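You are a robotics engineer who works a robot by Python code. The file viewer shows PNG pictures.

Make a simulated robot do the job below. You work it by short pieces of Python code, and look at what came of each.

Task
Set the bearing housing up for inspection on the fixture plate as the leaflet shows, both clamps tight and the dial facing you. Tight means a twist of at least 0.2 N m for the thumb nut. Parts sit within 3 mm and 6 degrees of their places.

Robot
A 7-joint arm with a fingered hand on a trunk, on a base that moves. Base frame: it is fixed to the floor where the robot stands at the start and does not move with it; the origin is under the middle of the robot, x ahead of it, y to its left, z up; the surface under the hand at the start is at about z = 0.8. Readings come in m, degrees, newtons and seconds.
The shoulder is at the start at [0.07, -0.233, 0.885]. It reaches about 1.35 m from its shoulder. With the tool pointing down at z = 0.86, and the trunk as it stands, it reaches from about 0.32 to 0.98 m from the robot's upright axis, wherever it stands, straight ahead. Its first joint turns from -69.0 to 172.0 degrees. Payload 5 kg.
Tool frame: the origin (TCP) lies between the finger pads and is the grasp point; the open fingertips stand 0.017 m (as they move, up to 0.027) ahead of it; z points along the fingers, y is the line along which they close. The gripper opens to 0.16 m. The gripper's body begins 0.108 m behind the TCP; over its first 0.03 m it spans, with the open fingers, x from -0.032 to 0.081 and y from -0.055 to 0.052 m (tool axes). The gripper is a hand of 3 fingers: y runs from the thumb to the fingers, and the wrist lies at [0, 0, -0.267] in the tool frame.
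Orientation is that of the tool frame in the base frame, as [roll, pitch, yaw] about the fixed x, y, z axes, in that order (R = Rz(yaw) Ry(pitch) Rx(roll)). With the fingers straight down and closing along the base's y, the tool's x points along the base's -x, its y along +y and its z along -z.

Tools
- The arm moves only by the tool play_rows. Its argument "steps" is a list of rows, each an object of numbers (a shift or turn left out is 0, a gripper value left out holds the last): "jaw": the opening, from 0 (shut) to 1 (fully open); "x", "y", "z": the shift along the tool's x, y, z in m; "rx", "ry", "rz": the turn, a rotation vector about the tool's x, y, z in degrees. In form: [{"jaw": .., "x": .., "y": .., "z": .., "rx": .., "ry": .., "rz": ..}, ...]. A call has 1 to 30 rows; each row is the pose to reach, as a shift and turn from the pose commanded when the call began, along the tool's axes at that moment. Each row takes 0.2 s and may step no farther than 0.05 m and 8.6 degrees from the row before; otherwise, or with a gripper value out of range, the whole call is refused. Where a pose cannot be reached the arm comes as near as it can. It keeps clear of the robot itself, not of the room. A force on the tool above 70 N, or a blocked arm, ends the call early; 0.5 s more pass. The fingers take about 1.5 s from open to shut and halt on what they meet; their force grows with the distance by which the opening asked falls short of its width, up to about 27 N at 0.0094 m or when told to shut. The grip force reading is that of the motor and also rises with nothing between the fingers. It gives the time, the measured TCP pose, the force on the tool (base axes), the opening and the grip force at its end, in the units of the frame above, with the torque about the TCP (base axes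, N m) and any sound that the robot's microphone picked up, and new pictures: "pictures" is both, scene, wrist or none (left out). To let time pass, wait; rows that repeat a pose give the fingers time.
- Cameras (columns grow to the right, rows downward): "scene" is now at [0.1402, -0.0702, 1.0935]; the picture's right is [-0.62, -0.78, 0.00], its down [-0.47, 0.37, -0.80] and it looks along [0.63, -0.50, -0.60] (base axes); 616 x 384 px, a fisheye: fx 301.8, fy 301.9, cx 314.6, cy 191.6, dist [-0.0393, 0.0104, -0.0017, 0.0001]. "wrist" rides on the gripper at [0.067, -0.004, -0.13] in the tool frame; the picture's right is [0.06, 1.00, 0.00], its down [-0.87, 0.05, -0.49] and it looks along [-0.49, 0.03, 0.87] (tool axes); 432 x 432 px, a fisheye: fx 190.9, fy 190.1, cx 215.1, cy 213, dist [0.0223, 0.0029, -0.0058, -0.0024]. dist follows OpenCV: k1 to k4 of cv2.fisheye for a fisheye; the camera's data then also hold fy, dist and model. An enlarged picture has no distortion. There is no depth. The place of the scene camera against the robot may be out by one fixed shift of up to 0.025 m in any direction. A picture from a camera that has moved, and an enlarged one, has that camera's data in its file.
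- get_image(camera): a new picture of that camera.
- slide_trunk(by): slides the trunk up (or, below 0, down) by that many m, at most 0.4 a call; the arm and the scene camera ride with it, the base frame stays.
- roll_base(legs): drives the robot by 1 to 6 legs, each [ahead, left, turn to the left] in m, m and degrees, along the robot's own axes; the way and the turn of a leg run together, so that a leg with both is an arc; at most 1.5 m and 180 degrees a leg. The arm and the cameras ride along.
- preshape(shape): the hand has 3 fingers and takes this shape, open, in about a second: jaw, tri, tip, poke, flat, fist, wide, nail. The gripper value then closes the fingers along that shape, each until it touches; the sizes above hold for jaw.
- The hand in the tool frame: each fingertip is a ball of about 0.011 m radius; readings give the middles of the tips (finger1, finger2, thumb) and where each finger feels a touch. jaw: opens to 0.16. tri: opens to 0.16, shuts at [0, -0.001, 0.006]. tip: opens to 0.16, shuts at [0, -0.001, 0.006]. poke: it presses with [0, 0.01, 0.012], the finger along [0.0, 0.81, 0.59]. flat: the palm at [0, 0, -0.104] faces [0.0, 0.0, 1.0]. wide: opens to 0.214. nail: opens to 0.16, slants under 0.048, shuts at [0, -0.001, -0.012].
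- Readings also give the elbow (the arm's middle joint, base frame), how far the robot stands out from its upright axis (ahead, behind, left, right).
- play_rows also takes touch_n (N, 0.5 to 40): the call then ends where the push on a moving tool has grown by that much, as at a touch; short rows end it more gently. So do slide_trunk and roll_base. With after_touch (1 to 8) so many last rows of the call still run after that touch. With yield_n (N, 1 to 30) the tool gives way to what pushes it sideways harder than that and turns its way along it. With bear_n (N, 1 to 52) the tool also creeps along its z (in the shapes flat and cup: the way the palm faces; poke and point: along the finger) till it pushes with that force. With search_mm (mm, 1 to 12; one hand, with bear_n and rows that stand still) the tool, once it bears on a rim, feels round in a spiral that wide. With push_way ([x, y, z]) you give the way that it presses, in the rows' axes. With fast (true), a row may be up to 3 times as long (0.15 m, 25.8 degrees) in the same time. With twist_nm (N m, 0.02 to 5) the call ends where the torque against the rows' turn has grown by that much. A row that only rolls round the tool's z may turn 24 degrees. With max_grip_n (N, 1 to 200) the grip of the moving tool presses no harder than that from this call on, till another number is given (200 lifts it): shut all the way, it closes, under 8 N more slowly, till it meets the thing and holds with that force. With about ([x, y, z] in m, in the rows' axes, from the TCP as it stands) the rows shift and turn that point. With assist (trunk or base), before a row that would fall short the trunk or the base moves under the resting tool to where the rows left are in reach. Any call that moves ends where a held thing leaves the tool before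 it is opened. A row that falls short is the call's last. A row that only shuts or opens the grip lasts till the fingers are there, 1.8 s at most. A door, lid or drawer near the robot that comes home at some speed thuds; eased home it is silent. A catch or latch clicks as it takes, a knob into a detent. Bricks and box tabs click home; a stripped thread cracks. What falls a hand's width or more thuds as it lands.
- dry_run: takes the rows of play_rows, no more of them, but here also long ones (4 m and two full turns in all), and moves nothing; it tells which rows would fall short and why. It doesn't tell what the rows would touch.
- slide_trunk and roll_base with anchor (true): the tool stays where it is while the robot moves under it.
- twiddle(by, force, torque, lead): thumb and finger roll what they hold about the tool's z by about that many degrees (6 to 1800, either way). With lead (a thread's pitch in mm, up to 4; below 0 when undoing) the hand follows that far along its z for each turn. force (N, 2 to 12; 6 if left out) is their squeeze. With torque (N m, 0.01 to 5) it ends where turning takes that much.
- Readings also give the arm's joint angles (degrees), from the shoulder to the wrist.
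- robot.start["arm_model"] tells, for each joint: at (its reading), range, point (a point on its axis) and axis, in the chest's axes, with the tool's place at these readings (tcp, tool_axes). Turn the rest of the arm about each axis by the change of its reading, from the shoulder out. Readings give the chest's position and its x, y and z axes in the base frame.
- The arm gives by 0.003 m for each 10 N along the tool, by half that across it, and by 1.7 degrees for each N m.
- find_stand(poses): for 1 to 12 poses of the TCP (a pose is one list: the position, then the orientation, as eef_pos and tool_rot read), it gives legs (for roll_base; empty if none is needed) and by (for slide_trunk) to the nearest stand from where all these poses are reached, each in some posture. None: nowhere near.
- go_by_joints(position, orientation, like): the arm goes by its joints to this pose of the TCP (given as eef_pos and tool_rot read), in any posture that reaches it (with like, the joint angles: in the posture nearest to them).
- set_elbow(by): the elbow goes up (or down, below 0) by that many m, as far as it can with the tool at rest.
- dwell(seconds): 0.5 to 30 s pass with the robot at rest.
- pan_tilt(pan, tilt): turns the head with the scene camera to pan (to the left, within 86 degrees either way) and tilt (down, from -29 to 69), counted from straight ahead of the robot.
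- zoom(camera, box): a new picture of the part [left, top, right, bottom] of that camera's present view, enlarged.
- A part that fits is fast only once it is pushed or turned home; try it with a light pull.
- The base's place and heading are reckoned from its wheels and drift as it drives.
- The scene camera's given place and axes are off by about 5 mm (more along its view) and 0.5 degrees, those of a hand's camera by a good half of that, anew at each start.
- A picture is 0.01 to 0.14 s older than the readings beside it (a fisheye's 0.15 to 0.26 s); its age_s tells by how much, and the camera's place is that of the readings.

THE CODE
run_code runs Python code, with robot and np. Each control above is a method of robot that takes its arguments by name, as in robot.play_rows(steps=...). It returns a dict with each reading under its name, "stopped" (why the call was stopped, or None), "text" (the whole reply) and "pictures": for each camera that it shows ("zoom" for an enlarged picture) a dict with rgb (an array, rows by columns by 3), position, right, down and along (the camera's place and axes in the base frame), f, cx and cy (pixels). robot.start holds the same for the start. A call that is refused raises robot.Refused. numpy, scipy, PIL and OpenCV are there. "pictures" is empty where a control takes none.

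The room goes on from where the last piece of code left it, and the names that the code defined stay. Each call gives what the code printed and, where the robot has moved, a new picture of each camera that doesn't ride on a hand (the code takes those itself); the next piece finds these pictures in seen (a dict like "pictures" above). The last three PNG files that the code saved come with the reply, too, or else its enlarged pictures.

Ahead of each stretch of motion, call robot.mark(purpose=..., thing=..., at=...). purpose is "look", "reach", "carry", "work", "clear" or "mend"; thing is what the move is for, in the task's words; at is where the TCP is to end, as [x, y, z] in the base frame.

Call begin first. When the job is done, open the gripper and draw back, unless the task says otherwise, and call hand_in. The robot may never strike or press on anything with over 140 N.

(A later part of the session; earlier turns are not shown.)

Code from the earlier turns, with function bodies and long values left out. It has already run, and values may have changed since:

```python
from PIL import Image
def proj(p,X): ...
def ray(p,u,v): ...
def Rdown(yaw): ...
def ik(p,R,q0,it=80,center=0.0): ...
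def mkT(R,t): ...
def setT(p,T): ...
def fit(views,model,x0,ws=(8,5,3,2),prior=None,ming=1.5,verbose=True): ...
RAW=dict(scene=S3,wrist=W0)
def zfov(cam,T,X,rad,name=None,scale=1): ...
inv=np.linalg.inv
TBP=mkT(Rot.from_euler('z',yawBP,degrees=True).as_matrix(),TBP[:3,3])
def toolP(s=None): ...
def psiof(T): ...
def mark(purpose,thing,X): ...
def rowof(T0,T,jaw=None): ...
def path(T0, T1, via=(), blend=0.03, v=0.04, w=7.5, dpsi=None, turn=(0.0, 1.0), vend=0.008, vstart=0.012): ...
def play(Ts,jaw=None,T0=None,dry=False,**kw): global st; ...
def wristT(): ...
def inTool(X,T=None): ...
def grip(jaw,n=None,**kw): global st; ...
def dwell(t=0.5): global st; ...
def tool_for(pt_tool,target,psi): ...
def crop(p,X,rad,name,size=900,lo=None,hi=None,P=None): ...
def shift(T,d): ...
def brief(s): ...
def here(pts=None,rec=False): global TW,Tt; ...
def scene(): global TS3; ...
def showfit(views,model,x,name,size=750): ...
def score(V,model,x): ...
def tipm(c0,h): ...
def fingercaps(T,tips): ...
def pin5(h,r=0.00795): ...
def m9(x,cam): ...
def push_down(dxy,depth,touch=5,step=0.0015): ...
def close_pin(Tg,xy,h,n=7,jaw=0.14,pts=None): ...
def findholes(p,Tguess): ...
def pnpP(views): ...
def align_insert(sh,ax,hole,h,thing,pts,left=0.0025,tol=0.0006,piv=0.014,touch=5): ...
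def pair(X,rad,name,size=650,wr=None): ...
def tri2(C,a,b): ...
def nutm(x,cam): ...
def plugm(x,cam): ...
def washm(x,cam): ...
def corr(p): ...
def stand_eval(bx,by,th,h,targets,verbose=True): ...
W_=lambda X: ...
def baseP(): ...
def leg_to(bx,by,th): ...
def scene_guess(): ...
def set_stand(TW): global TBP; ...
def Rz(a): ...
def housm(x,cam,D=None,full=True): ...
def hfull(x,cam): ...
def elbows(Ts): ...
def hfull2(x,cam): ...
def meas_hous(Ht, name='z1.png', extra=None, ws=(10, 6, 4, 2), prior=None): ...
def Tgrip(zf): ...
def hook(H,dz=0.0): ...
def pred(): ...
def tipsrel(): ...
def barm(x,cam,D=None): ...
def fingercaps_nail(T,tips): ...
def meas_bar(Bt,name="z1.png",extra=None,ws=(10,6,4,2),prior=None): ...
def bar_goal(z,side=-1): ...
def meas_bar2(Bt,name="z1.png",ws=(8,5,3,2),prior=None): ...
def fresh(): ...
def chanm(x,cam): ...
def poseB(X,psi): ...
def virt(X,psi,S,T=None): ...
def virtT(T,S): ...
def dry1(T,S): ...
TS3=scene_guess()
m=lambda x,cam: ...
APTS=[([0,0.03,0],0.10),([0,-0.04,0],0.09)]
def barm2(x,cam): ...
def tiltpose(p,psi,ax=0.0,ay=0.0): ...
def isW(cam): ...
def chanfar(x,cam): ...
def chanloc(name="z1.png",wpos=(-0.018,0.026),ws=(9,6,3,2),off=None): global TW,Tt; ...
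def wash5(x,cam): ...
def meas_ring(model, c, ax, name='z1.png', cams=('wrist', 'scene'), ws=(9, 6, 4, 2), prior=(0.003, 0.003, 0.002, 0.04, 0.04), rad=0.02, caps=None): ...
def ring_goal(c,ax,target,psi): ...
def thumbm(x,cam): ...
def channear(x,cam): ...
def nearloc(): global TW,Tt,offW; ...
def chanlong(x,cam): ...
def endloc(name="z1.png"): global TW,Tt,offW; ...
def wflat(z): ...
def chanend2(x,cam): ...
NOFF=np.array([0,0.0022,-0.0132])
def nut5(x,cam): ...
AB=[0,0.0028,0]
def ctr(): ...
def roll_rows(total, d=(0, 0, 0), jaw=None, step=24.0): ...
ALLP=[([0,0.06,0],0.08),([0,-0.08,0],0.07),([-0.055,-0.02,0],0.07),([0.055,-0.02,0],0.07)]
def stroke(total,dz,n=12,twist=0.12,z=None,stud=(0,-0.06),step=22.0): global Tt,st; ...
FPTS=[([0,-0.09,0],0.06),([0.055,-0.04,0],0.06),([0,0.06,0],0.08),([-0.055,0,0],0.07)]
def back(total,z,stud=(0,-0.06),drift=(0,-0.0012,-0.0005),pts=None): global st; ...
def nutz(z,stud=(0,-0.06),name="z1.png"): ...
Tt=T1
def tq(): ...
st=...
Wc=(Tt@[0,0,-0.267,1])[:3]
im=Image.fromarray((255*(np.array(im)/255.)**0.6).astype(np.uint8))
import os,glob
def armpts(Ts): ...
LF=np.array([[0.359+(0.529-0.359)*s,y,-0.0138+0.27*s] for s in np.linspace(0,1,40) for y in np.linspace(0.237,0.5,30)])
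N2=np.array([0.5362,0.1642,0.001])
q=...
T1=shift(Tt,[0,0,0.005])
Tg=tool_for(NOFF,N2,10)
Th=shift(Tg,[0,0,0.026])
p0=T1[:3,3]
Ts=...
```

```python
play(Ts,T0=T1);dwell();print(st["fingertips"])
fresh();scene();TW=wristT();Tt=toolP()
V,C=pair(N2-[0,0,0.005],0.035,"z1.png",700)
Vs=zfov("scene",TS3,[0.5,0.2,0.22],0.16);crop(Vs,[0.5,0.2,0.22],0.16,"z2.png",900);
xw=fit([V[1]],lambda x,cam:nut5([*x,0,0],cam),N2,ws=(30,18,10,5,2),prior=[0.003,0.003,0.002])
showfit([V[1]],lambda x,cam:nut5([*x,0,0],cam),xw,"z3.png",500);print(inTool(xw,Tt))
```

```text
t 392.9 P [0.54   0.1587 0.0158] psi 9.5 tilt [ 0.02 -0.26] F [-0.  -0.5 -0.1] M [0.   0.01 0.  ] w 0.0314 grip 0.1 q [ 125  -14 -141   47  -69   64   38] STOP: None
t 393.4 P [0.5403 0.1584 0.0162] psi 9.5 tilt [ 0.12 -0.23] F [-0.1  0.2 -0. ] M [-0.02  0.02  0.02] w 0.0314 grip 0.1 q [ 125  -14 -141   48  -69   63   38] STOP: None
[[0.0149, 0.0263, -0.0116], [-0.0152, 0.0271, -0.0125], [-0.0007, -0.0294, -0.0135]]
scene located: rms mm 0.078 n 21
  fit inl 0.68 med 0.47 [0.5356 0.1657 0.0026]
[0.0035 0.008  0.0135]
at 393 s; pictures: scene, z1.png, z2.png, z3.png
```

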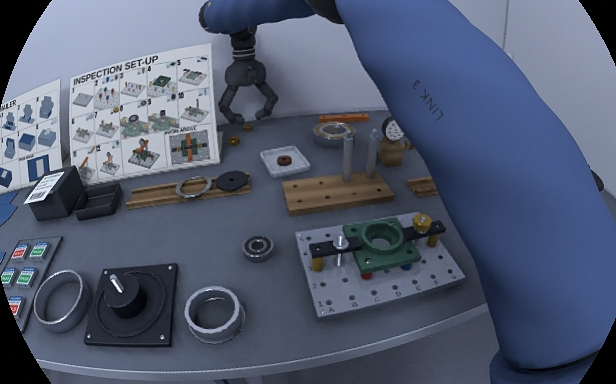

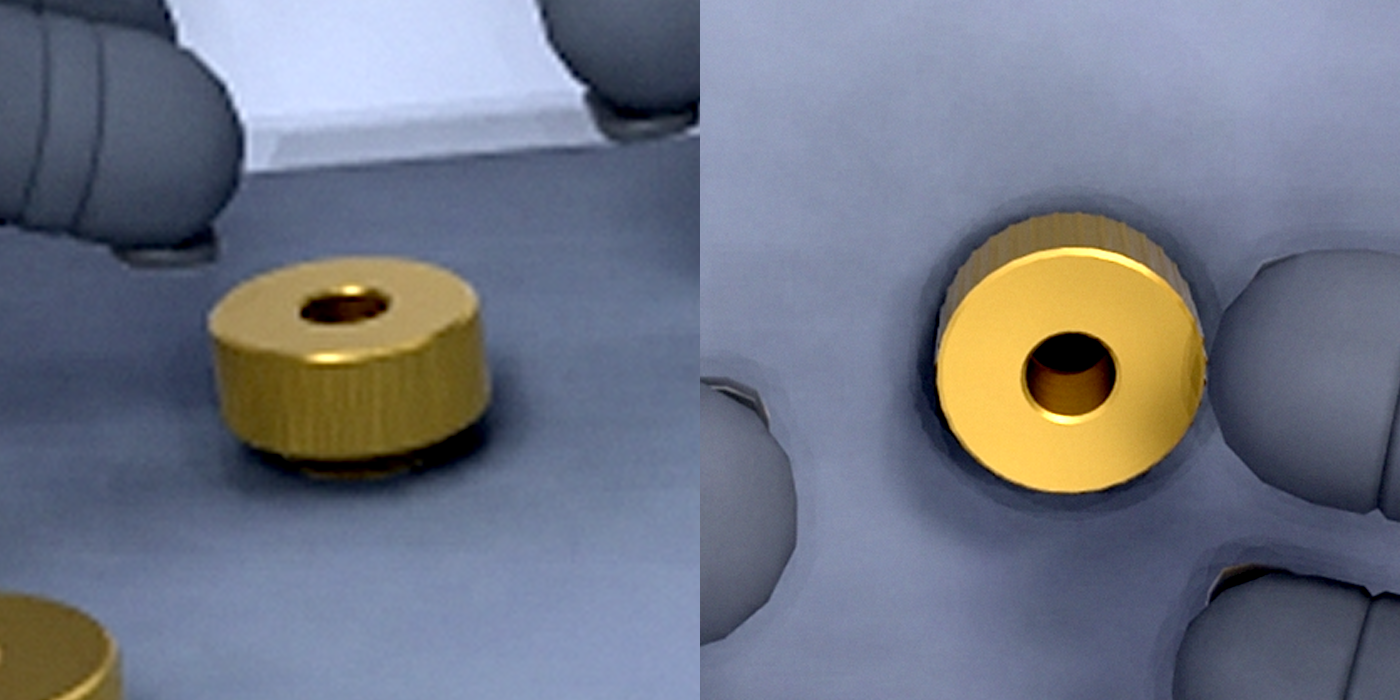

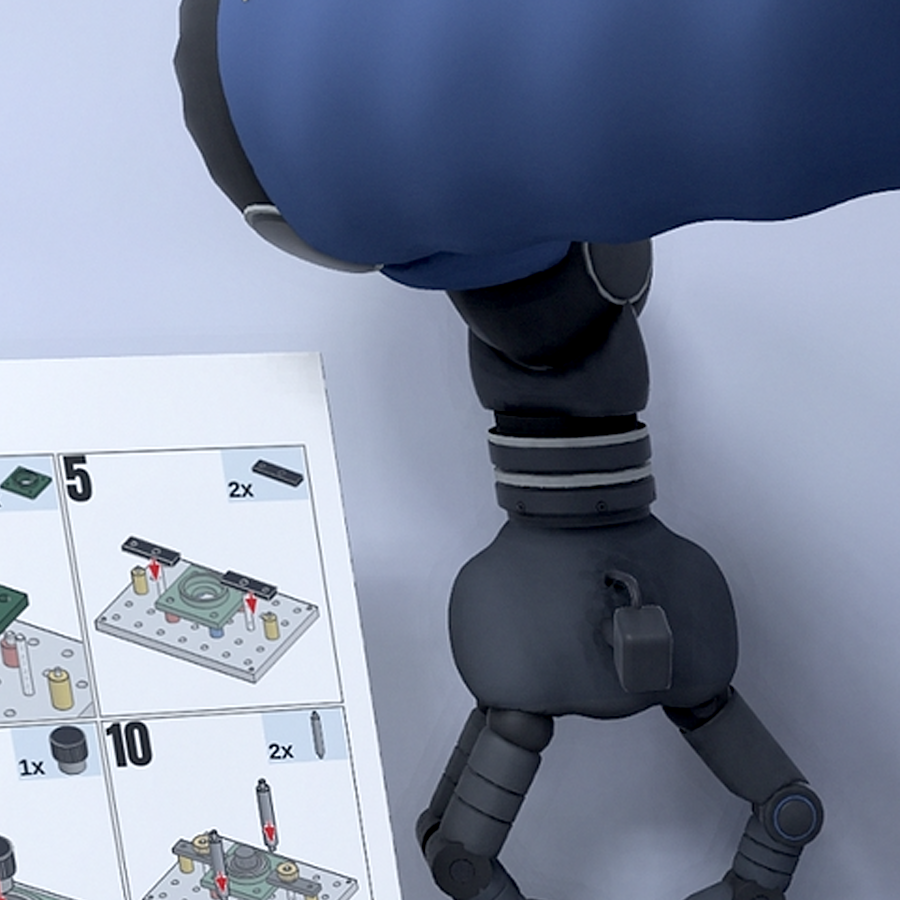

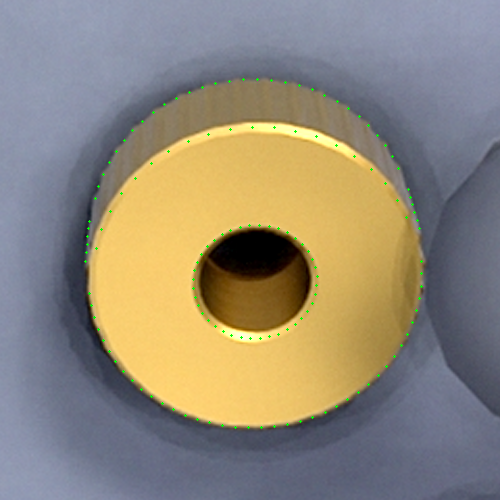

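```python
Cz=crop(Vs,[0.5,0.2,0.22],0.16,None,900);d=ray(Cz,321,352);t=(0.2375-Cz["position"][1])/d[1];print("corner",Cz["position"]+t*d)
for u,v in [(380,272),(440,290)]:
    d=ray(Cz,u,v);t=(0.49-Cz["position"][0])/d[0];print("housing underside",Cz["position"]+t*d)
nP=(Tt@[0.0027,0.008,0.0152,1])[:3]
Tg=tool_for([0,0.0022,-0.0132],nP,10)
Ts=path(Tt,Tg,via=[Tg[:3,3]+[0,0,0.018]],blend=0.005,v=0.007,vstart=0.006,vend=0.002)
play(Ts,T0=Tt,touch_n=2.5)
grip(0,7);dwell();print(st["fingertips"])
fresh();TW=wristT();Tt=toolP()
nc,nax=meas_ring(nut5,np.array([0,0.0025,-0.0145]),np.array([0,0,-1.]),cams=("wrist",),rad=0.025,prior=(0.003,0.003,0.001,0.02,0.02))
```

```text
corner [0.5036 0.2375 0.2515]
housing underside [0.49   0.2123 0.2753]
housing underside [0.49   0.194  0.2698]
t 395.0 P [ 0.5354  0.1637 -0.013 ] psi 10.0 tilt [ 0.13 -0.17] F [ 0.3 -0.3  0.3] M [ 0.01 -0.    0.02] w 0.0314 grip 0.1 q [ 124  -12 -137   51  -69   58   40] STOP: None
    ['touch: [-, [-0.0141, 0.0201, -0.0007], -]']
t 396.1 P [ 0.5356  0.1635 -0.0131] psi 10.0 tilt [ 0.16 -0.19] F [-0.1  0.2  0.6] M [-0.03  0.02  0.01] w 0.0178 grip 3.3 q [ 124  -12 -137   51  -69   58   40] STOP: None
    ['touch: [[0.0106, 0.0125, -0.0064], [-0.0093, 0.0112, -0.0118], [-0.0009, -0.0132, -0.0123]]']
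   tips [[0.0152, 0.0168, -0.0119], [-0.015, 0.0188, -0.0111], [0.0003, -0.0239, -0.0124]]
t 396.6 P [ 0.5357  0.1633 -0.0134] psi 10.0 tilt [ 0.15 -0.18] F [ 0.  -0.7  0.5] M [ 0.01 -0.02  0.  ] w 0.0168 grip 5.4 q [ 124  -12 -137   51  -69   58   40] STOP: None
    ['touch: [[0.0076, 0.0098, -0.0119], [-0.0102, 0.0116, -0.0118], [-0.001, -0.0117, -0.0126]]']
[[0.0151, 0.0156, -0.0128], [-0.0145, 0.0186, -0.0116], [-0.0003, -0.0222, -0.0144]]
  fit inl 0.47 med 0.56 [ 0.5361  0.1658  0.0014 -0.0225 -0.0092]
top centre in P [0.5361 0.1658 0.0014] tilt [-1.3 -0.5] in tool [-0.0008  0.0024 -0.0148] [ 0.0218 -0.0087 -0.9997]
at 397 s; pictures: scene, z1.png
```

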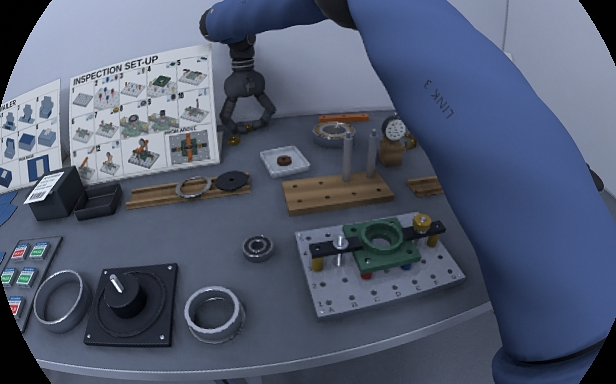

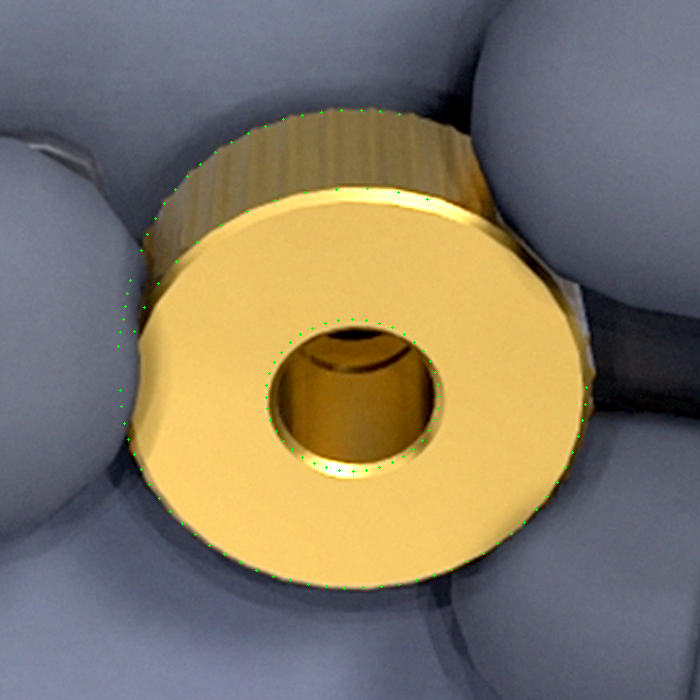

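```python
nc=np.array([0,0.0028,-0.0140]);nax=np.array([0,0,-1.])
Tg=ring_goal(nc,nax,[0,0.06,0.079],250)
mark("carry","thumb nut",Tg[:3,3]-[0,0,0.017])
T0=toolP();p0=T0[:3,3]
Ts=path(T0,Tg,via=[[p0[0]-0.002,p0[1]-0.003,0.03],[0.44,0.11,0.08],[0.28,0.10,0.115],[0.10,0.085,0.11],[Tg[0,3]+0.003,Tg[1,3],0.092]],blend=0.04,v=0.035,w=8.3,vstart=0.006,vend=0.003,turn=(0.16,0.97),dpsi=240)
print(len(Ts));play(Ts,T0=T0,dry=True);print([round(a[1],3) for a in armpts(Ts)][::4])
```

```text
35
30 would fall short: row 26, 27, 28, 29, 30 (row 26: joint 5, 7 at its end (1 is at the shoulder); short by 0.004 m and 75.0 degrees; another posture of the arm reaches the last pose; with assist the robot looks for a place from which the rows are in reach)
fingertips at the last pose, as now bent (base frame): [[0.637, 0.043, 0.928], [0.608, 0.035, 0.928], [0.615, 0.077, 0.931]]
[np.float64(0.0), np.float64(0.0), np.float64(0.0), np.float64(0.0), np.float64(0.0), np.float64(0.0), np.float64(0.0), np.float64(0.0), np.float64(0.0)]
at 397 s; pictures: scene
```

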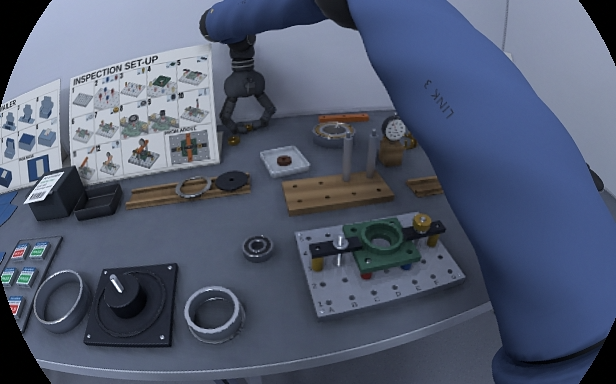

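```python
def rows_of(T0,Ts,jaws):
    rows=[];prev=np.zeros(3)
    for T,j in zip(Ts,jaws):
        r=rowof(T0,T,j);v=np.array([r["rx"],r["ry"],r["rz"]]);a=np.linalg.norm(v)
        if a>1e-6:
            v2=v*(a-360)/a
            if np.linalg.norm(v2-prev)<np.linalg.norm(v-prev): v=v2
        r.update(rx=round(float(v[0]),4),ry=round(float(v[1]),4),rz=round(float(v[2]),4));prev=v;rows.append(r)
    return rows
def play(Ts,jaw=None,T0=None,dry=False,**kw):
    global st
    T0=toolP() if T0 is None else T0
    jaws=jaw if isinstance(jaw,(list,np.ndarray)) else [jaw]*len(Ts)
    for a in range(0,len(Ts),30):
        rows=rows_of(T0,Ts[a:a+30],jaws[a:a+30])
        if dry: print(len(rows),robot.dry_run(steps=rows)["text"]);return
        st=robot.play_rows(steps=rows,**kw);brief(st)
        if st["stopped"]:break
        T0=Ts[min(a+29,len(Ts)-1)]
    return st
for ps in (225,215,205):
    Tg=ring_goal(nc,nax,[0,0.06,0.079],ps)
    Ts=path(T0,Tg,via=[[p0[0]-0.002,p0[1]-0.003,0.03],[0.44,0.11,0.08],[0.28,0.10,0.115],[0.10,0.085,0.11],[Tg[0,3]+0.003,Tg[1,3],0.092]],blend=0.04,v=0.035,w=8.4,vstart=0.007,vend=0.004,turn=(0.14,0.99),dpsi=ps-psiof(T0))
    print(ps,len(Ts))
    if len(Ts)<=30: break
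play(Ts,T0=T0,dry=True)
for T in Ts[:12]: print(T[:3,3].round(3),round(psiof(T)))
```

```text
225 31
215 30
30 every row is in reach
fingertips at the last pose, as now bent (base frame): [[0.574, 0.066, 0.89], [0.544, 0.065, 0.89], [0.559, 0.105, 0.892]]
[0.535 0.162 0.   ] 10
[0.53  0.159 0.024] 10
[0.507 0.146 0.044] 10
[0.48  0.131 0.059] 15
[0.456 0.12  0.071] 23
[0.434 0.113 0.079] 31
[0.412 0.109 0.086] 39
[0.391 0.107 0.091] 48
[0.371 0.106 0.095] 56
[0.352 0.104 0.099] 64
[0.333 0.103 0.103] 72
[0.315 0.102 0.107] 81
at 397 s; pictures: scene
```

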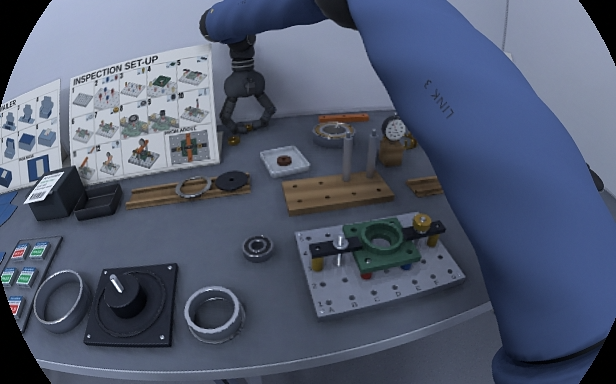

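```python
play(Ts,T0=T0);dwell();print(st["fingertips"])
fresh();GP=[([0.055,0.06,0],0.06),([0.04,0.0,0],0.08),([-0.055,0.05,0],0.06),([0,-0.07,0],0.08)]
here(GP,True);scene();nc,nax=meas_ring(nut5,nc,nax,rad=0.025,prior=(0.003,0.003,0.001,0.03,0.03))
```

```text
t 403.0 P [-0.004   0.0635  0.0666] psi -145.2 tilt [-0.53  0.44] F [ 0.8  0.9 -0.9] M [0.03 0.03 0.02] w 0.0143 grip 6.9 q [ 151   31 -107  135  -61   48 -115] STOP: None
    ['touch: [[0.0079, 0.0094, -0.012], [-0.0094, 0.0105, -0.0123], [-0.0016, -0.0131, -0.0127]]']
t 403.5 P [-0.0039  0.0638  0.0667] psi -145.2 tilt [-0.55  0.44] F [-0.4 -0.2 -0.3] M [ 0.02 -0.02  0.04] w 0.0143 grip 7.1 q [ 151   31 -107  135  -61   48 -115] STOP: None
    ['touch: [[0.0081, 0.0105, -0.0118], [-0.0102, 0.0119, -0.0126], [-0.0015, -0.0114, -0.0134]]']
[[0.0151, 0.0156, -0.0128], [-0.0145, 0.0186, -0.0116], [-0.0005, -0.0212, -0.0127]]
wrist located: rms mm 0.018 n 16
   tool (camera) [-0.0043  0.0644  0.0659] psi -145.15 tilt [-0.51  0.36] minus reading mm [-0.4  0.6 -0.8]
scene located: rms mm 0.045 n 14
  fit inl 0.40 med 0.81 [-0.0038  0.0619  0.08    0.0044  0.0255]
top centre in P [-0.0038  0.0619  0.08  ] tilt [0.3 1.5] in tool [-0.0011  0.0022 -0.0141] [ 0.0144 -0.0286 -0.9995]
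at 403 s; pictures: scene, z1.png
```

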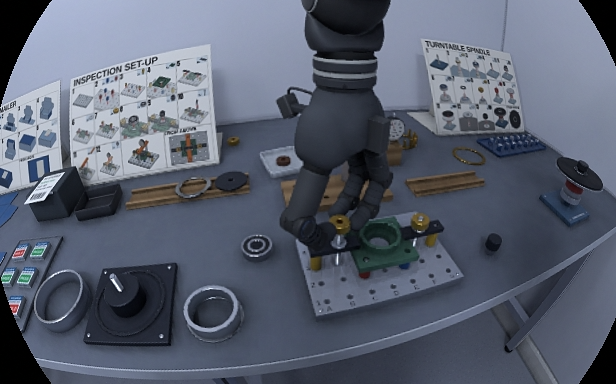

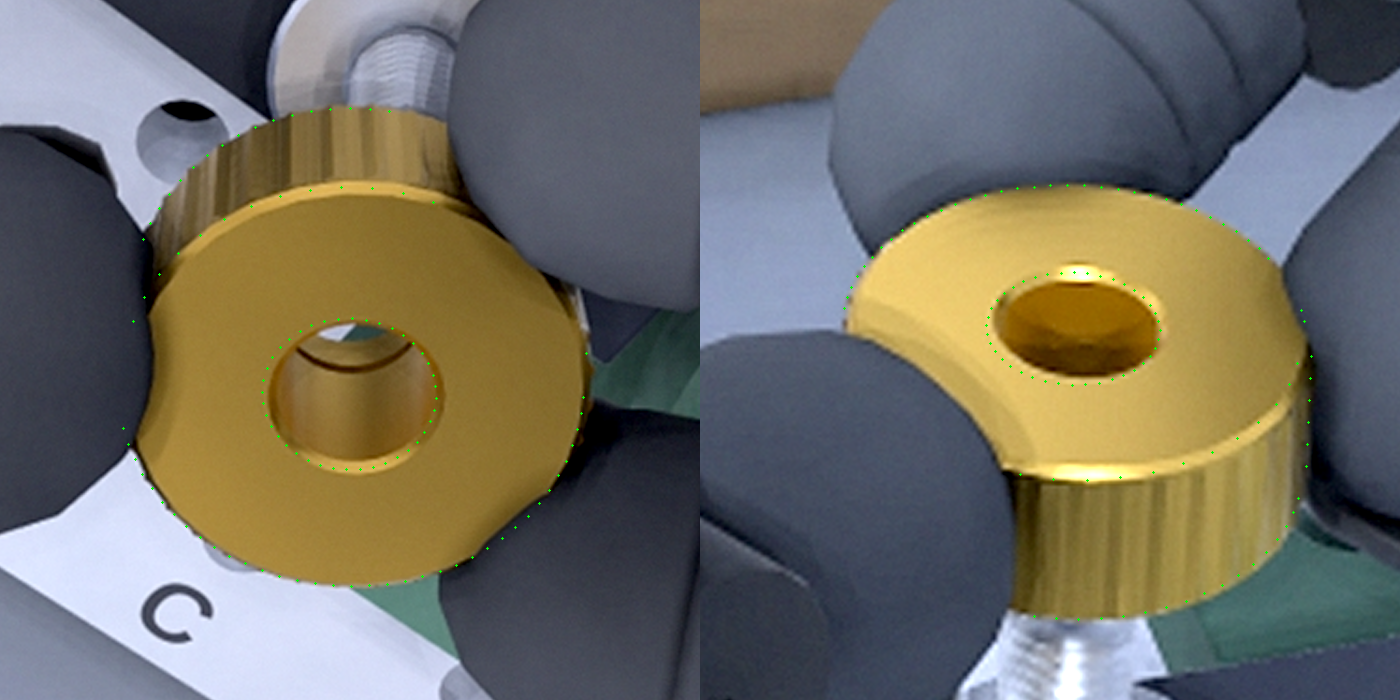

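```python
cP=(Tt@np.r_[nc,1])[:3];T1=mkT(Rdown(psiof(Tt)),np.array([0,0.06,0.0765])-Rdown(psiof(Tt))@nc)
d=T1[:3,3]-Tt[:3,3]
play([mkT(T1[:3,:3],Tt[:3,3]+d*[0.7,0.7,0.4]),T1],T0=Tt);dwell()
fresh();here(GP,True);scene();nc,nax=meas_ring(nut5,nc,nax,rad=0.025,prior=(0.003,0.003,0.001,0.03,0.03))
e=np.array([0,0.06,0])-(Tt@np.r_[nc,1])[:3]
if np.hypot(*e[:2])<0.0016:
    push_down(e[:2]*0.8,0.0175,touch=2.5,step=0.0018)
    fresh();here(GP,True);scene();nc,nax=meas_ring(nut5,nc,nax,rad=0.025,prior=(0.003,0.003,0.001,0.03,0.03))
```

```text
t 404.1 P [0.0017 0.0616 0.0633] psi -145.1 tilt [ 0.11 -0.16] F [-1.1  0.2 -0.4] M [-0.   -0.01 -0.03] w 0.0143 grip 7.4 q [ 151   31 -107  135  -61   47 -116] STOP: None
    ['touch: [[0.0082, 0.0099, -0.0126], [-0.0102, 0.0113, -0.0113], [-0.0005, -0.0119, -0.0127]]']
t 404.6 P [0.0017 0.0616 0.0633] psi -145.1 tilt [ 0.14 -0.16] F [-0.1 -0.  -0.3] M [ 0.02 -0.03  0.02] w 0.0143 grip 7.1 q [ 151   31 -107  135  -61   47 -116] STOP: None
    ['touch: [[0.0076, 0.0098, -0.0121], [-0.0101, 0.0108, -0.0119], [-0.0011, -0.0122, -0.0136]]']
wrist located: rms mm 0.023 n 16
   tool (camera) [0.0004 0.0618 0.0628] psi -145.17 tilt [ 0.05 -0.19] minus reading mm [-1.3  0.2 -0.4]
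scene located: rms mm 0.045 n 15
  fit inl 0.51 med 0.68 [ 0.0007  0.059   0.0769 -0.0156 -0.0054]
top centre in P [0.0007 0.059  0.0769] tilt [-0.9 -0.3] in tool [-0.0014  0.0025 -0.0141] [-0.017  -0.0013 -0.9999]
t 407.1 P [0.0007 0.0603 0.0521] psi -145.1 tilt [ 0.09 -0.09] F [-1.2  0.1 -0.3] M [-0.01  0.    0.01] w 0.0143 grip 7.0 q [ 150   31 -107  136  -61   46 -115] STOP: stopped in row 10: the force on the tool changed by as much as was asked; the commanded pose now lies on the row's line, as far along as the tool got
    ['touch: [[0.0083, 0.0104, -0.0118], [-0.0104, 0.0104, -0.0117], [-0.0009, -0.0122, -0.0125]]']
t 407.6 P [0.0007 0.0604 0.0522] psi -145.1 tilt [ 0.09 -0.09] F [-0.4  0.5 -0.8] M [-0.05  0.01  0.01] w 0.0143 grip 7.0 q [ 150   31 -107  136  -61   46 -115] STOP: None
    ['touch: [[0.0079, 0.01, -0.0122], [-0.0108, 0.0115, -0.0118], [-0.0008, -0.0123, -0.0126]]']
wrist located: rms mm 0.021 n 16
   tool (camera) [0.     0.062  0.0508] psi -145.16 tilt [ 0.08 -0.21] minus reading mm [-0.6  1.6 -1.4]
scene located: rms mm 0.047 n 14
  fit inl 0.49 med 0.57 [ 0.0002  0.0593  0.0648 -0.0165 -0.0014]
top centre in P [0.0002 0.0593 0.0648] tilt [-0.9 -0.1] in tool [-0.0014  0.0023 -0.014 ] [-0.0153 -0.0044 -0.9999]
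at 408 s; pictures: scene, z1.png
```

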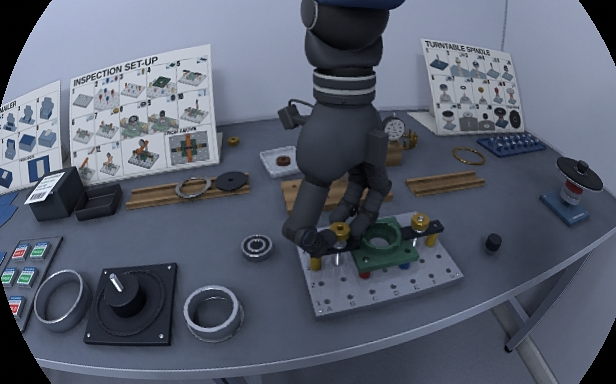

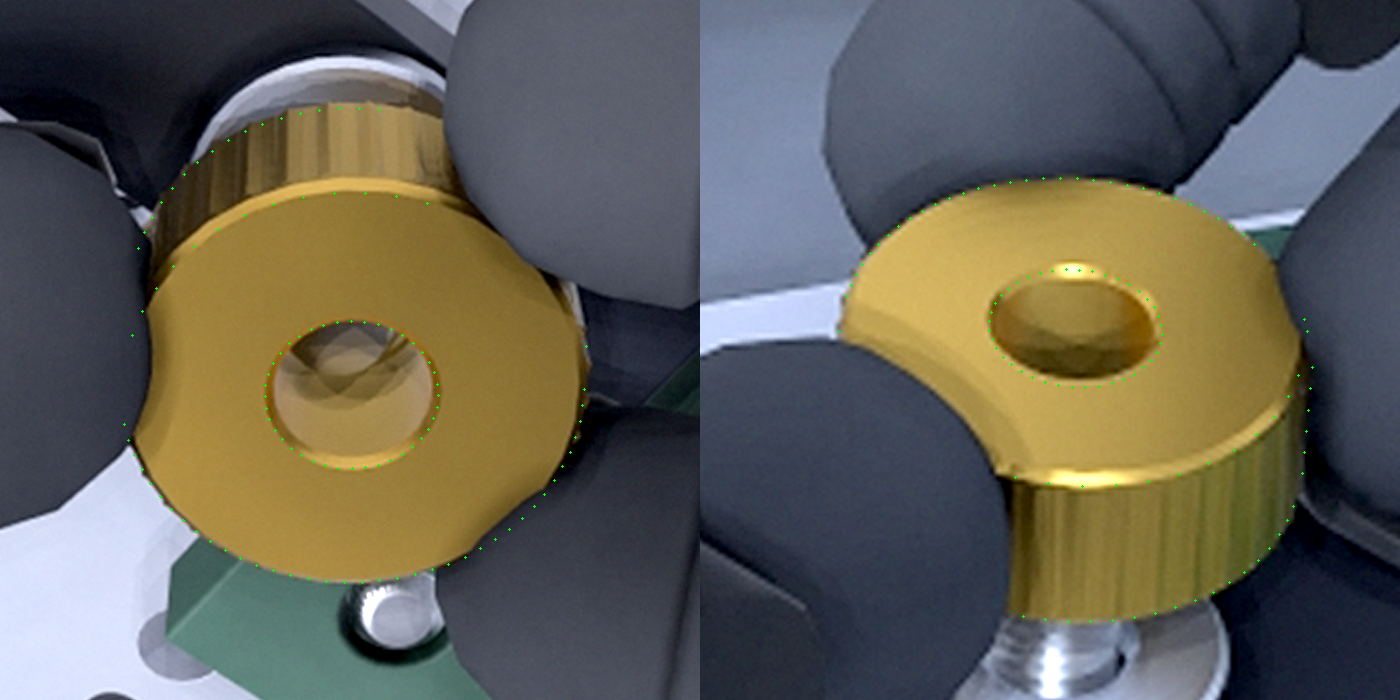

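```python
mark("work","thumb nut",[0,0.06,0.043])
AB1=[-0.0012,0.0025,0];dt=Tt[:3,:3].T@np.array([-0.0001,0.0005,0])
angs=[1,3,6,10]+list(np.linspace(30,282,13))
rows=[dict(rz=round(float(a),2),x=round(dt[0],5),y=round(dt[1],5)) for a in angs]
st=robot.play_rows(steps=rows,about=AB1,bear_n=2.5,twist_nm=0.15);brief(st);dwell();print(st["fingertips"])
fresh();HP2=[([0,0.09,0],0.06),([0.055,0.05,0],0.06),([-0.055,0.05,0],0.06),([0,-0.05,0],0.09)]
here(HP2,True);print(ctr());x=nutz(0.060,stud=(0,0.06))
```

```text
t 412.7 P [-0.0008  0.0601  0.0449] psi -67.1 tilt [ 0.3  -0.23] F [-3.4  6.3  2.7] M [-0.08 -0.03  0.07] w 0.0144 grip 7.1 q [136  32 -91 137 -76  44 167] STOP: None
    ['touch: [[0.0088, 0.0096, -0.0117], [-0.0107, 0.0105, -0.013], [-0.0011, -0.0119, -0.0134]]']
t 413.2 P [-0.0008  0.0601  0.0448] psi -67.0 tilt [ 0.3  -0.17] F [-3.7  6.6  1.8] M [-0.1  -0.07  0.04] w 0.0145 grip 7.6 q [137  32 -92 137 -75  44 167] STOP: None
    ['touch: [[0.0085, 0.0101, -0.0111], [-0.01, 0.0114, -0.0139], [-0.001, -0.0115, -0.0129]]']
[[0.015, 0.0148, -0.0103], [-0.0146, 0.0181, -0.0125], [-0.0005, -0.0212, -0.0127]]
wrist located: rms mm 0.025 n 12
   tool (camera) [-0.0026  0.0595  0.0448] psi -67.17 tilt [ 0.19 -0.31] minus reading mm [-1.9 -0.7 -0. ]
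[-0.0001  0.0605  0.0448]
scene located: rms mm 0.042 n 15
  fit inl 0.45 med 0.85 [-0.      0.0599  0.0598]
at 413 s; pictures: scene, z1.png
```

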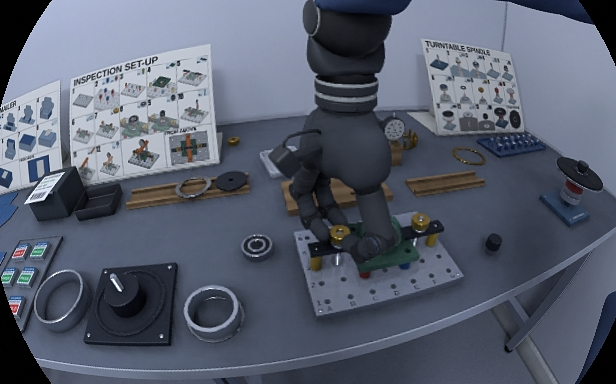

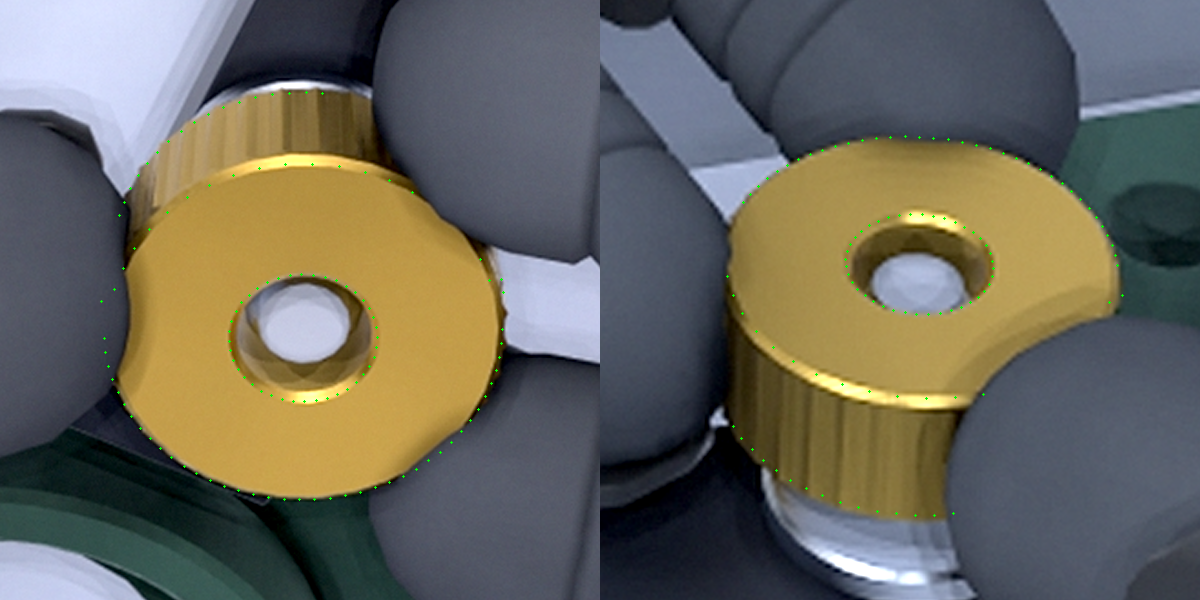

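```python
SB=(0,0.06)
def back(total,z,stud=(0,-0.06),drift=(0,0,0),pts=None):
    global st
    c=ctr();d=np.array([stud[0]-c[0],stud[1]-c[1],z-c[2]])-drift
    rows=[dict(jaw=0.16)]+roll_rows(-total,d)
    st=robot.play_rows(steps=rows,about=AB);brief(st);dwell();fresh();here(pts or FPTS,True);print("centre",ctr())
for z in (0.0465,0.0458,0.0452):
    back(330,z,stud=SB,pts=HP2,drift=(0,-0.0005,0))
    stroke(330,-0.0010,z=z,stud=SB,twist=0.10)
    stp=st["stopped"]
    fresh();here(HP2,True);print(ctr());x=nutz(0.058,stud=SB)
    if abs(psiof(Tt)+67)>8: break
```

```text
t 418.8 P [-0.001   0.0606  0.0457] psi -96.7 tilt [0.19 0.22] F [-0.4  0.7 -0.7] M [ 0.01 -0.    0.  ] w 0.0253 grip 0.0 q [ 142   32  -97  137  -70   44 -163] STOP: None
t 419.3 P [-0.0014  0.0607  0.0453] psi -97.0 tilt [0.06 0.1 ] F [0.1 0.2 0.1] M [ 0.03 -0.03  0.01] w 0.0253 grip 0.0 q [ 142   32  -97  137  -70   44 -163] STOP: None
wrist located: rms mm 0.031 n 19
   tool (camera) [-0.0022  0.0607  0.0458] psi -96.99 tilt [0.13 0.18] minus reading mm [-0.8 -0.1  0.5]
centre [0.0006 0.0603 0.0458]
t 420.4 P [-0.0003  0.0611  0.0464] psi -97.0 tilt [0.13 0.33] F [ 0.9 -0.2 -0.4] M [ 0.01 -0.05 -0.01] w 0.018 grip 11.4 q [ 142   32  -97  137  -70   44 -163] STOP: None
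    ['touch: [[0.0092, 0.0117, -0.0119], [-0.0091, 0.0114, -0.012], [0.0005, -0.0113, -0.0144]]']
t 424.1 P [-0.0012  0.059   0.0464] psi -67.4 tilt [-0.1  -0.22] F [-2.2  0.8  1.6] M [-0.03  0.   -0.01] w 0.015 grip 11.9 q [137  33 -92 136 -75  44 167] STOP: None
    ['touch: [[0.0105, 0.0112, -0.011], [-0.0092, 0.011, -0.0119], [-0.0001, -0.0106, -0.0133]]']
t 424.6 P [-0.0007  0.0578  0.0451] psi -67.1 tilt [-0.04 -0.14] F [-1.8  0.6  0.3] M [-0.01  0.05  0.04] w 0.015 grip 11.9 q [137  33 -92 136 -75  44 167] STOP: None
    ['touch: [[0.0097, 0.0105, -0.0114], [-0.0086, 0.0105, -0.0123], [0.0001, -0.0106, -0.0125]]']
[[0.0154, 0.0168, -0.0116], [-0.0152, 0.0172, -0.0119], [-0.0005, -0.0196, -0.0129]]
wrist located: rms mm 0.025 n 12
   tool (camera) [-0.0029  0.0583  0.0455] psi -67.27 tilt [-0.02 -0.17] minus reading mm [-2.2  0.4  0.4]
[-0.0003  0.0593  0.0455]
scene located: rms mm 0.078 n 16
  fit inl 0.41 med 0.84 [-0.      0.0599  0.0588]
t 429.2 P [-0.0024  0.0613  0.047 ] psi -96.8 tilt [0.05 0.2 ] F [ 0.1  0.4 -0.1] M [ 0.    0.   -0.01] w 0.0252 grip 0.0 q [ 142   32  -98  137  -69   44 -163] STOP: None
t 429.7 P [-0.0022  0.0596  0.0467] psi -97.1 tilt [0.02 0.22] F [ 0.3 -0.3  0.2] M [0.02 0.   0.01] w 0.0252 grip 0.0 q [ 142   32  -98  137  -69   44 -163] STOP: None
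wrist located: rms mm 0.032 n 20
   tool (camera) [-0.0029  0.0609  0.046 ] psi -97.08 tilt [-0.01  0.15] minus reading mm [-0.7  1.3 -0.7]
centre [-0.0002  0.0605  0.046 ]
t 430.8 P [-0.002   0.0596  0.0465] psi -97.1 tilt [0.01 0.21] F [-0.9  0.9 -0.2] M [-0.   -0.05 -0.03] w 0.0173 grip 8.4 q [ 142   32  -98  137  -69   44 -163] STOP: None
    ['touch: [[0.0096, 0.0106, -0.0121], [-0.0095, 0.0117, -0.0121], [-0.0002, -0.0106, -0.0125]]']
t 434.4 P [-0.0021  0.0589  0.0445] psi -67.1 tilt [ 0.06 -0.21] F [-3.3 -0.8 -0.6] M [ 0.02 -0.03  0.03] w 0.0145 grip 12.4 q [137  32 -91 137 -76  44 167] STOP: None
    ['touch: [[0.0085, 0.0103, -0.0119], [-0.0087, 0.0113, -0.0113], [-0.0003, -0.011, -0.0137]]']
t 435.0 P [-0.0019  0.0588  0.0445] psi -67.2 tilt [ 0.07 -0.22] F [-4.5  0.3  0.2] M [ 0.   -0.02  0.04] w 0.0145 grip 12.3 q [137  32 -91 137 -76  44 167] STOP: None
    ['touch: [[0.0096, 0.0104, -0.0124], [-0.0098, 0.0108, -0.0119], [0.001, -0.0109, -0.0133]]']
[[0.0156, 0.0152, -0.0118], [-0.0152, 0.0169, -0.0122], [0.0008, -0.0199, -0.0125]]
wrist located: rms mm 0.023 n 12
   tool (camera) [-0.0029  0.0587  0.0445] psi -67.24 tilt [ 0.12 -0.24] minus reading mm [-1.  -0.2 -0. ]
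[-0.0004  0.0598  0.0445]
scene located: rms mm 0.014 n 15
  fit inl 0.50 med 0.59 [0.0002 0.0598 0.0575]
t 440.1 P [-0.0001  0.0608  0.0463] psi -96.8 tilt [0.1  0.15] F [-1.5  0.5  0.1] M [-0.03  0.04  0.01] w 0.0249 grip 0.2 q [ 141   32  -97  137  -70   44 -163] STOP: None
t 440.6 P [-0.0008  0.062   0.0461] psi -97.0 tilt [0.09 0.15] F [ 0.2  0.2 -0.4] M [-0.05 -0.04  0.02] w 0.0249 grip 0.0 q [ 141   32  -97  137  -70   44 -162] STOP: None
wrist located: rms mm 0.024 n 16
   tool (camera) [-0.0022  0.0622  0.0451] psi -97.04 tilt [0.1  0.16] minus reading mm [-1.4  0.2 -1. ]
centre [0.0006 0.0618 0.0451]
t 441.6 P [-0.0008  0.06    0.0455] psi -97.1 tilt [0.16 0.13] F [0.2 0.9 0.6] M [-0.01 -0.01 -0.04] w 0.0168 grip 8.8 q [ 141   32  -97  137  -70   44 -163] STOP: None
    ['touch: [[0.0091, 0.0125, -0.0118], [-0.0093, 0.0106, -0.0112], [0.0005, -0.0113, -0.0134]]']
t 445.3 P [-0.0007  0.0592  0.0446] psi -67.2 tilt [ 0.34 -0.13] F [-0.3  0.   0.8] M [0.   0.   0.03] w 0.0146 grip 12.0 q [136  33 -91 137 -76  44 167] STOP: None
    ['touch: [[0.0084, 0.0112, -0.0118], [-0.0096, 0.0091, -0.0118], [-0.0001, -0.0108, -0.0135]]']
t 445.8 P [-0.0023  0.0587  0.0449] psi -66.8 tilt [ 0.24 -0.07] F [-0.9  1.2 -0.1] M [-0.04 -0.    0.  ] w 0.0146 grip 11.6 q [136  33 -91 137 -76  44 167] STOP: None
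    ['touch: [[0.0086, 0.0117, -0.0106], [-0.0097, 0.0096, -0.0127], [-0.0003, -0.0114, -0.013]]']
[[0.0148, 0.0167, -0.0119], [-0.0146, 0.0164, -0.0122], [0.0, -0.0195, -0.0129]]
wrist located: rms mm 0.029 n 12
   tool (camera) [-0.0027  0.058   0.0438] psi -66.98 tilt [ 0.29 -0.21] minus reading mm [-0.5 -0.7 -1. ]
[-0.0001  0.0591  0.0438]
scene located: rms mm 0.068 n 18
  fit inl 0.44 med 0.78 [-0.      0.0601  0.0566]
at 446 s; pictures: scene, z1.png
```

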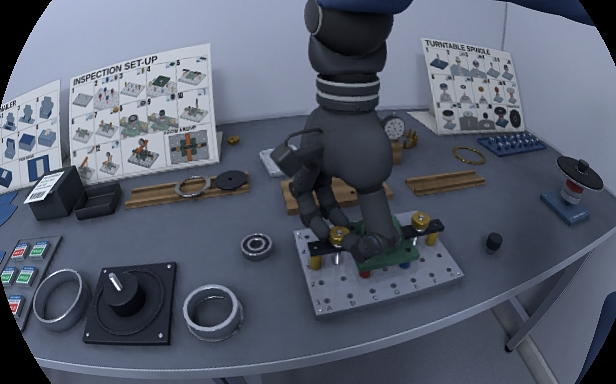

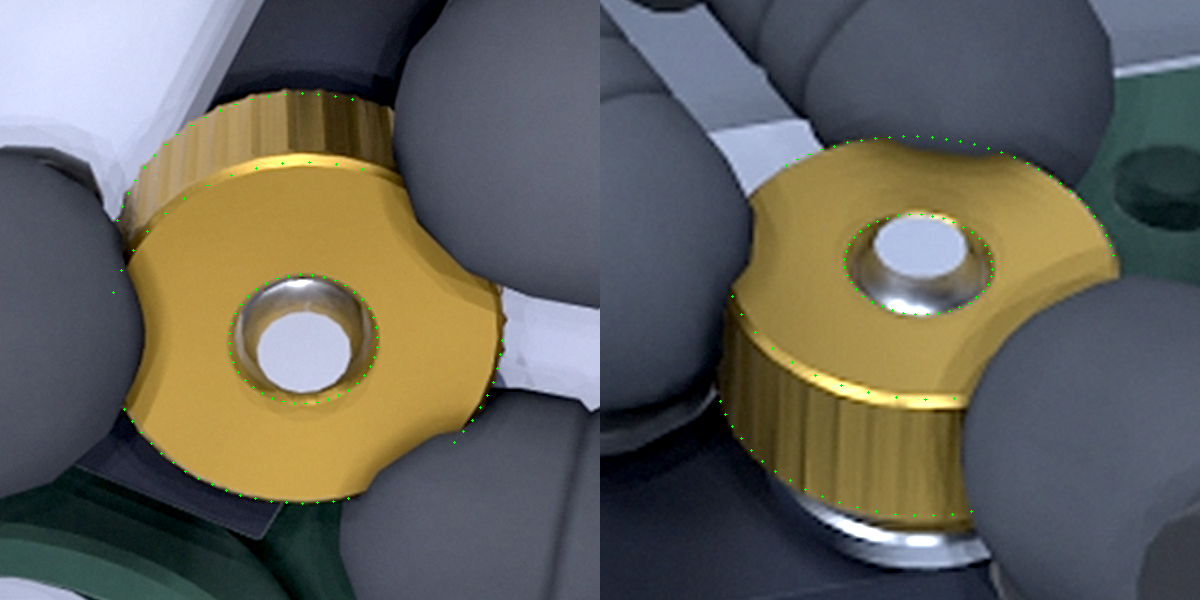

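```python
back(330,0.0450,stud=SB,pts=HP2,drift=(0.0003,0.0004,0))
stroke(330,-0.0005,z=0.0449,stud=SB,twist=0.10,step=16.5)
fresh();here(HP2,True);print(ctr());x=nutz(0.056,stud=SB)
```

```text
t 450.5 P [-0.0019  0.0603  0.0451] psi -97.0 tilt [0.14 0.16] F [ 0.8  0.4 -0.4] M [0.01 0.02 0.01] w 0.0252 grip 0.0 q [ 142   32  -97  137  -70   44 -163] STOP: None
t 451.0 P [-0.0012  0.0606  0.0465] psi -97.0 tilt [0.49 0.08] F [0.1 0.2 0. ] M [ 0.04  0.02 -0.02] w 0.0252 grip 0.0 q [ 142   32  -97  137  -70   44 -162] STOP: None
wrist located: rms mm 0.024 n 18
   tool (camera) [-0.0028  0.0609  0.0452] psi -97.03 tilt [0.47 0.07] minus reading mm [-1.6  0.3 -1.2]
centre [-0.0001  0.0606  0.0453]
t 452.5 P [-0.0012  0.0607  0.0461] psi -96.9 tilt [0.56 0.2 ] F [-0.7 -0.5  0.8] M [-0.01  0.01  0.04] w 0.0148 grip 9.7 q [ 142   32  -97  137  -70   44 -162] STOP: None
    ['touch: [[0.0093, 0.0121, -0.0107], [-0.0085, 0.0108, -0.0122], [0.0001, -0.0112, -0.0131]]']
t 456.7 P [-0.0011  0.0575  0.0442] psi -24.0 tilt [ 0.28 -0.26] F [-1.9  2.6  0.3] M [-0.06 -0.   -0.06] w 0.0142 grip 11.6 q [142  32 -98 137 -69  44 124] STOP: stopped in row 19: the torque grew by the amount asked; the commanded pose is now the measured one
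    ['touch: [[0.0086, 0.0109, -0.0102], [-0.0101, 0.0126, -0.011], [0.0001, -0.01, -0.0133]]']
t 457.2 P [-0.0011  0.0575  0.0442] psi -24.2 tilt [ 0.25 -0.26] F [-2.1  2.5 -0.2] M [-0.1  -0.02  0.03] w 0.0142 grip 12.4 q [142  32 -98 137 -69  44 124] STOP: None
    ['touch: [[0.009, 0.0109, -0.0101], [-0.01, 0.0115, -0.0107], [-0.0002, -0.01, -0.0136]]']
[[0.015, 0.0159, -0.0118], [-0.0147, 0.0181, -0.0128], [0.0, -0.0203, -0.0123]]
wrist located: rms mm 0.021 n 17
   tool (camera) [-0.0021  0.0565  0.0439] psi -24.20 tilt [ 0.21 -0.27] minus reading mm [-1.  -1.  -0.2]
[-0.0009  0.0591  0.0439]
scene located: rms mm 0.013 n 15
  fit inl 0.43 med 0.64 [-0.0003  0.0601  0.0558]
at 457 s; pictures: scene, z1.png
```

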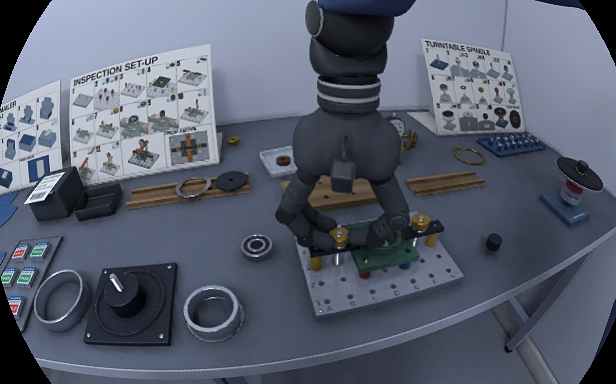

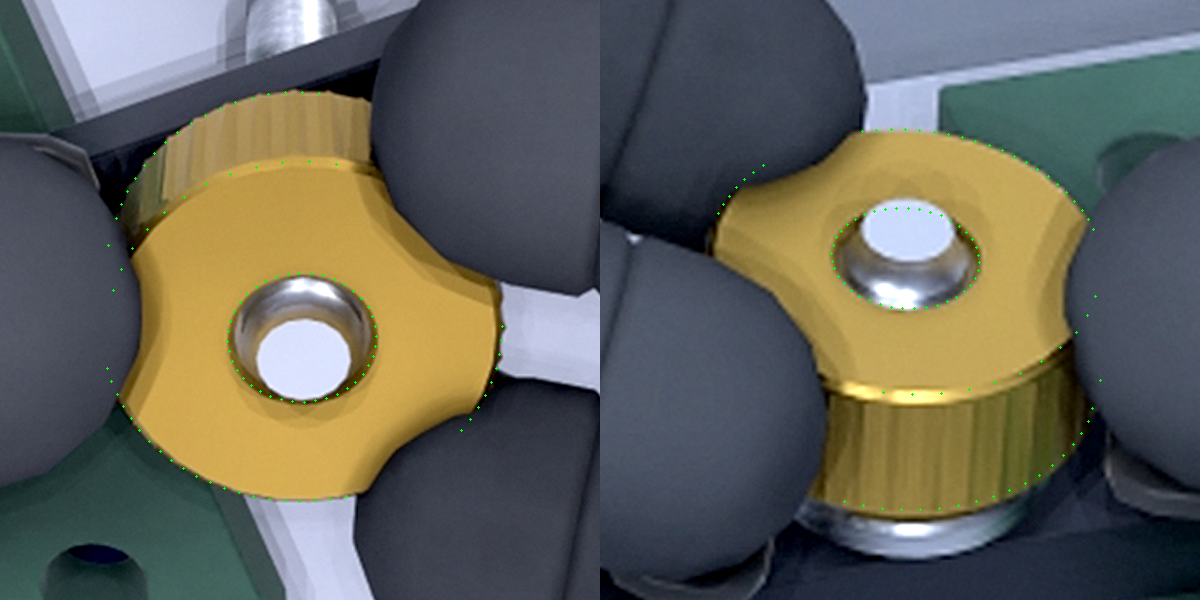

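```python
c=ctr();d=np.array([0-c[0],0.06-c[1],0]);tot=125-psiof(Tt)
rows=[dict(jaw=0.13,z=-0.001),dict(z=-0.0018,rz=-7,jaw=0.16)]+roll_rows(-(tot-7),d)
for r in rows[2:]: r["z"]=-0.0018;r["rz"]-=7
st=robot.play_rows(steps=rows,about=AB);brief(st);dwell();fresh();here(APTS,True);print("centre",ctr())
c=ctr();T1=shift(Tt,[0-c[0],0.06-c[1],0.0412-c[2]])
play([T1,T1],[None,0],T0=Tt,max_grip_n=27);Tt=T1;print(st["fingertips"])
st=robot.play_rows(steps=[dict(rz=3.0*k) for k in range(1,25)],about=AB,twist_nm=0.38);brief(st)
tq()
for i in range(2): dwell();tq()
print(st["fingertips"]);fresh();here(APTS,True);x=nutz(0.0557,stud=SB)
```

```text
t 459.4 P [0.0034 0.0647 0.0462] psi 125.4 tilt [ 0.21 -0.15] F [ 1.1 -0.5  0.3] M [ 0.02 -0.02  0.03] w 0.0247 grip 0.0 q [ 145   31 -102  136  -66   44  -25] STOP: None
t 459.9 P [0.0041 0.0643 0.0469] psi 125.0 tilt [ 0.32 -0.15] F [-0.1  0.1 -0. ] M [0.01 0.01 0.03] w 0.0247 grip 0.1 q [ 145   31 -102  136  -66   44  -25] STOP: None
wrist located: rms mm 0.059 n 23
   tool (camera) [0.0041 0.0636 0.0456] psi 125.07 tilt [ 0.22 -0.21] minus reading mm [ 0.  -0.7 -1.3]
centre [0.0018 0.062  0.0456]
t 461.4 P [0.002  0.0617 0.0419] psi 125.1 tilt [ 0.17 -0.26] F [ 2.   2.  -0.1] M [-0.04  0.05  0.05] w 0.0147 grip 27.0 q [ 145   31 -102  137  -66   44  -25] STOP: None
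    ['touch: [[0.0098, 0.0111, -0.0129], [-0.0097, 0.0111, -0.0125], [0.0004, -0.0108, -0.0144]]']
[[0.0148, 0.0159, -0.0122], [-0.0148, 0.0168, -0.0129], [0.0004, -0.0193, -0.0144]]
t 469.6 P [0.0005 0.0553 0.042 ] psi 53.7 tilt [ 0.41 -0.13] F [-1.3 -8.6  0.9] M [0.12 0.01 0.22] w 0.0108 grip 27.5 q [ 143   32 -100  137  -68   44   46] STOP: None
    ['touch: [[0.0077, 0.0071, -0.013], [-0.0125, 0.0126, -0.0114], [-0.002, -0.0091, -0.013]]']
torque about the stud 0.198
t 470.1 P [0.0004 0.0553 0.042 ] psi 53.7 tilt [ 0.39 -0.14] F [-2.  -8.1  0.2] M [0.1  0.01 0.25] w 0.0107 grip 27.1 q [ 143   32 -100  137  -68   44   46] STOP: None
    ['touch: [[0.0083, 0.007, -0.013], [-0.0118, 0.013, -0.0118], [-0.0017, -0.0101, -0.0136]]']
torque about the stud 0.228
t 470.6 P [0.0004 0.0553 0.042 ] psi 53.7 tilt [ 0.39 -0.14] F [-2.  -8.5 -0. ] M [ 0.11 -0.    0.23] w 0.0107 grip 27.0 q [ 143   32 -100  137  -68   44   46] STOP: None
    ['touch: [[0.0084, 0.0077, -0.0139], [-0.0117, 0.0124, -0.0116], [-0.0021, -0.0098, -0.013]]']
torque about the stud 0.208
[[0.016, 0.0087, -0.0132], [-0.0147, 0.0201, -0.0114], [-0.0002, -0.0185, -0.0129]]
wrist located: rms mm 0.053 n 22
   tool (camera) [0.0006 0.0541 0.0409] psi 53.58 tilt [ 0.42 -0.14] minus reading mm [ 0.2 -1.2 -1. ]
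scene located: rms mm 0.100 n 12
  fit inl 0.24 med 0.58 [0.0002 0.0601 0.055 ]
at 471 s; pictures: scene, z1.png
```

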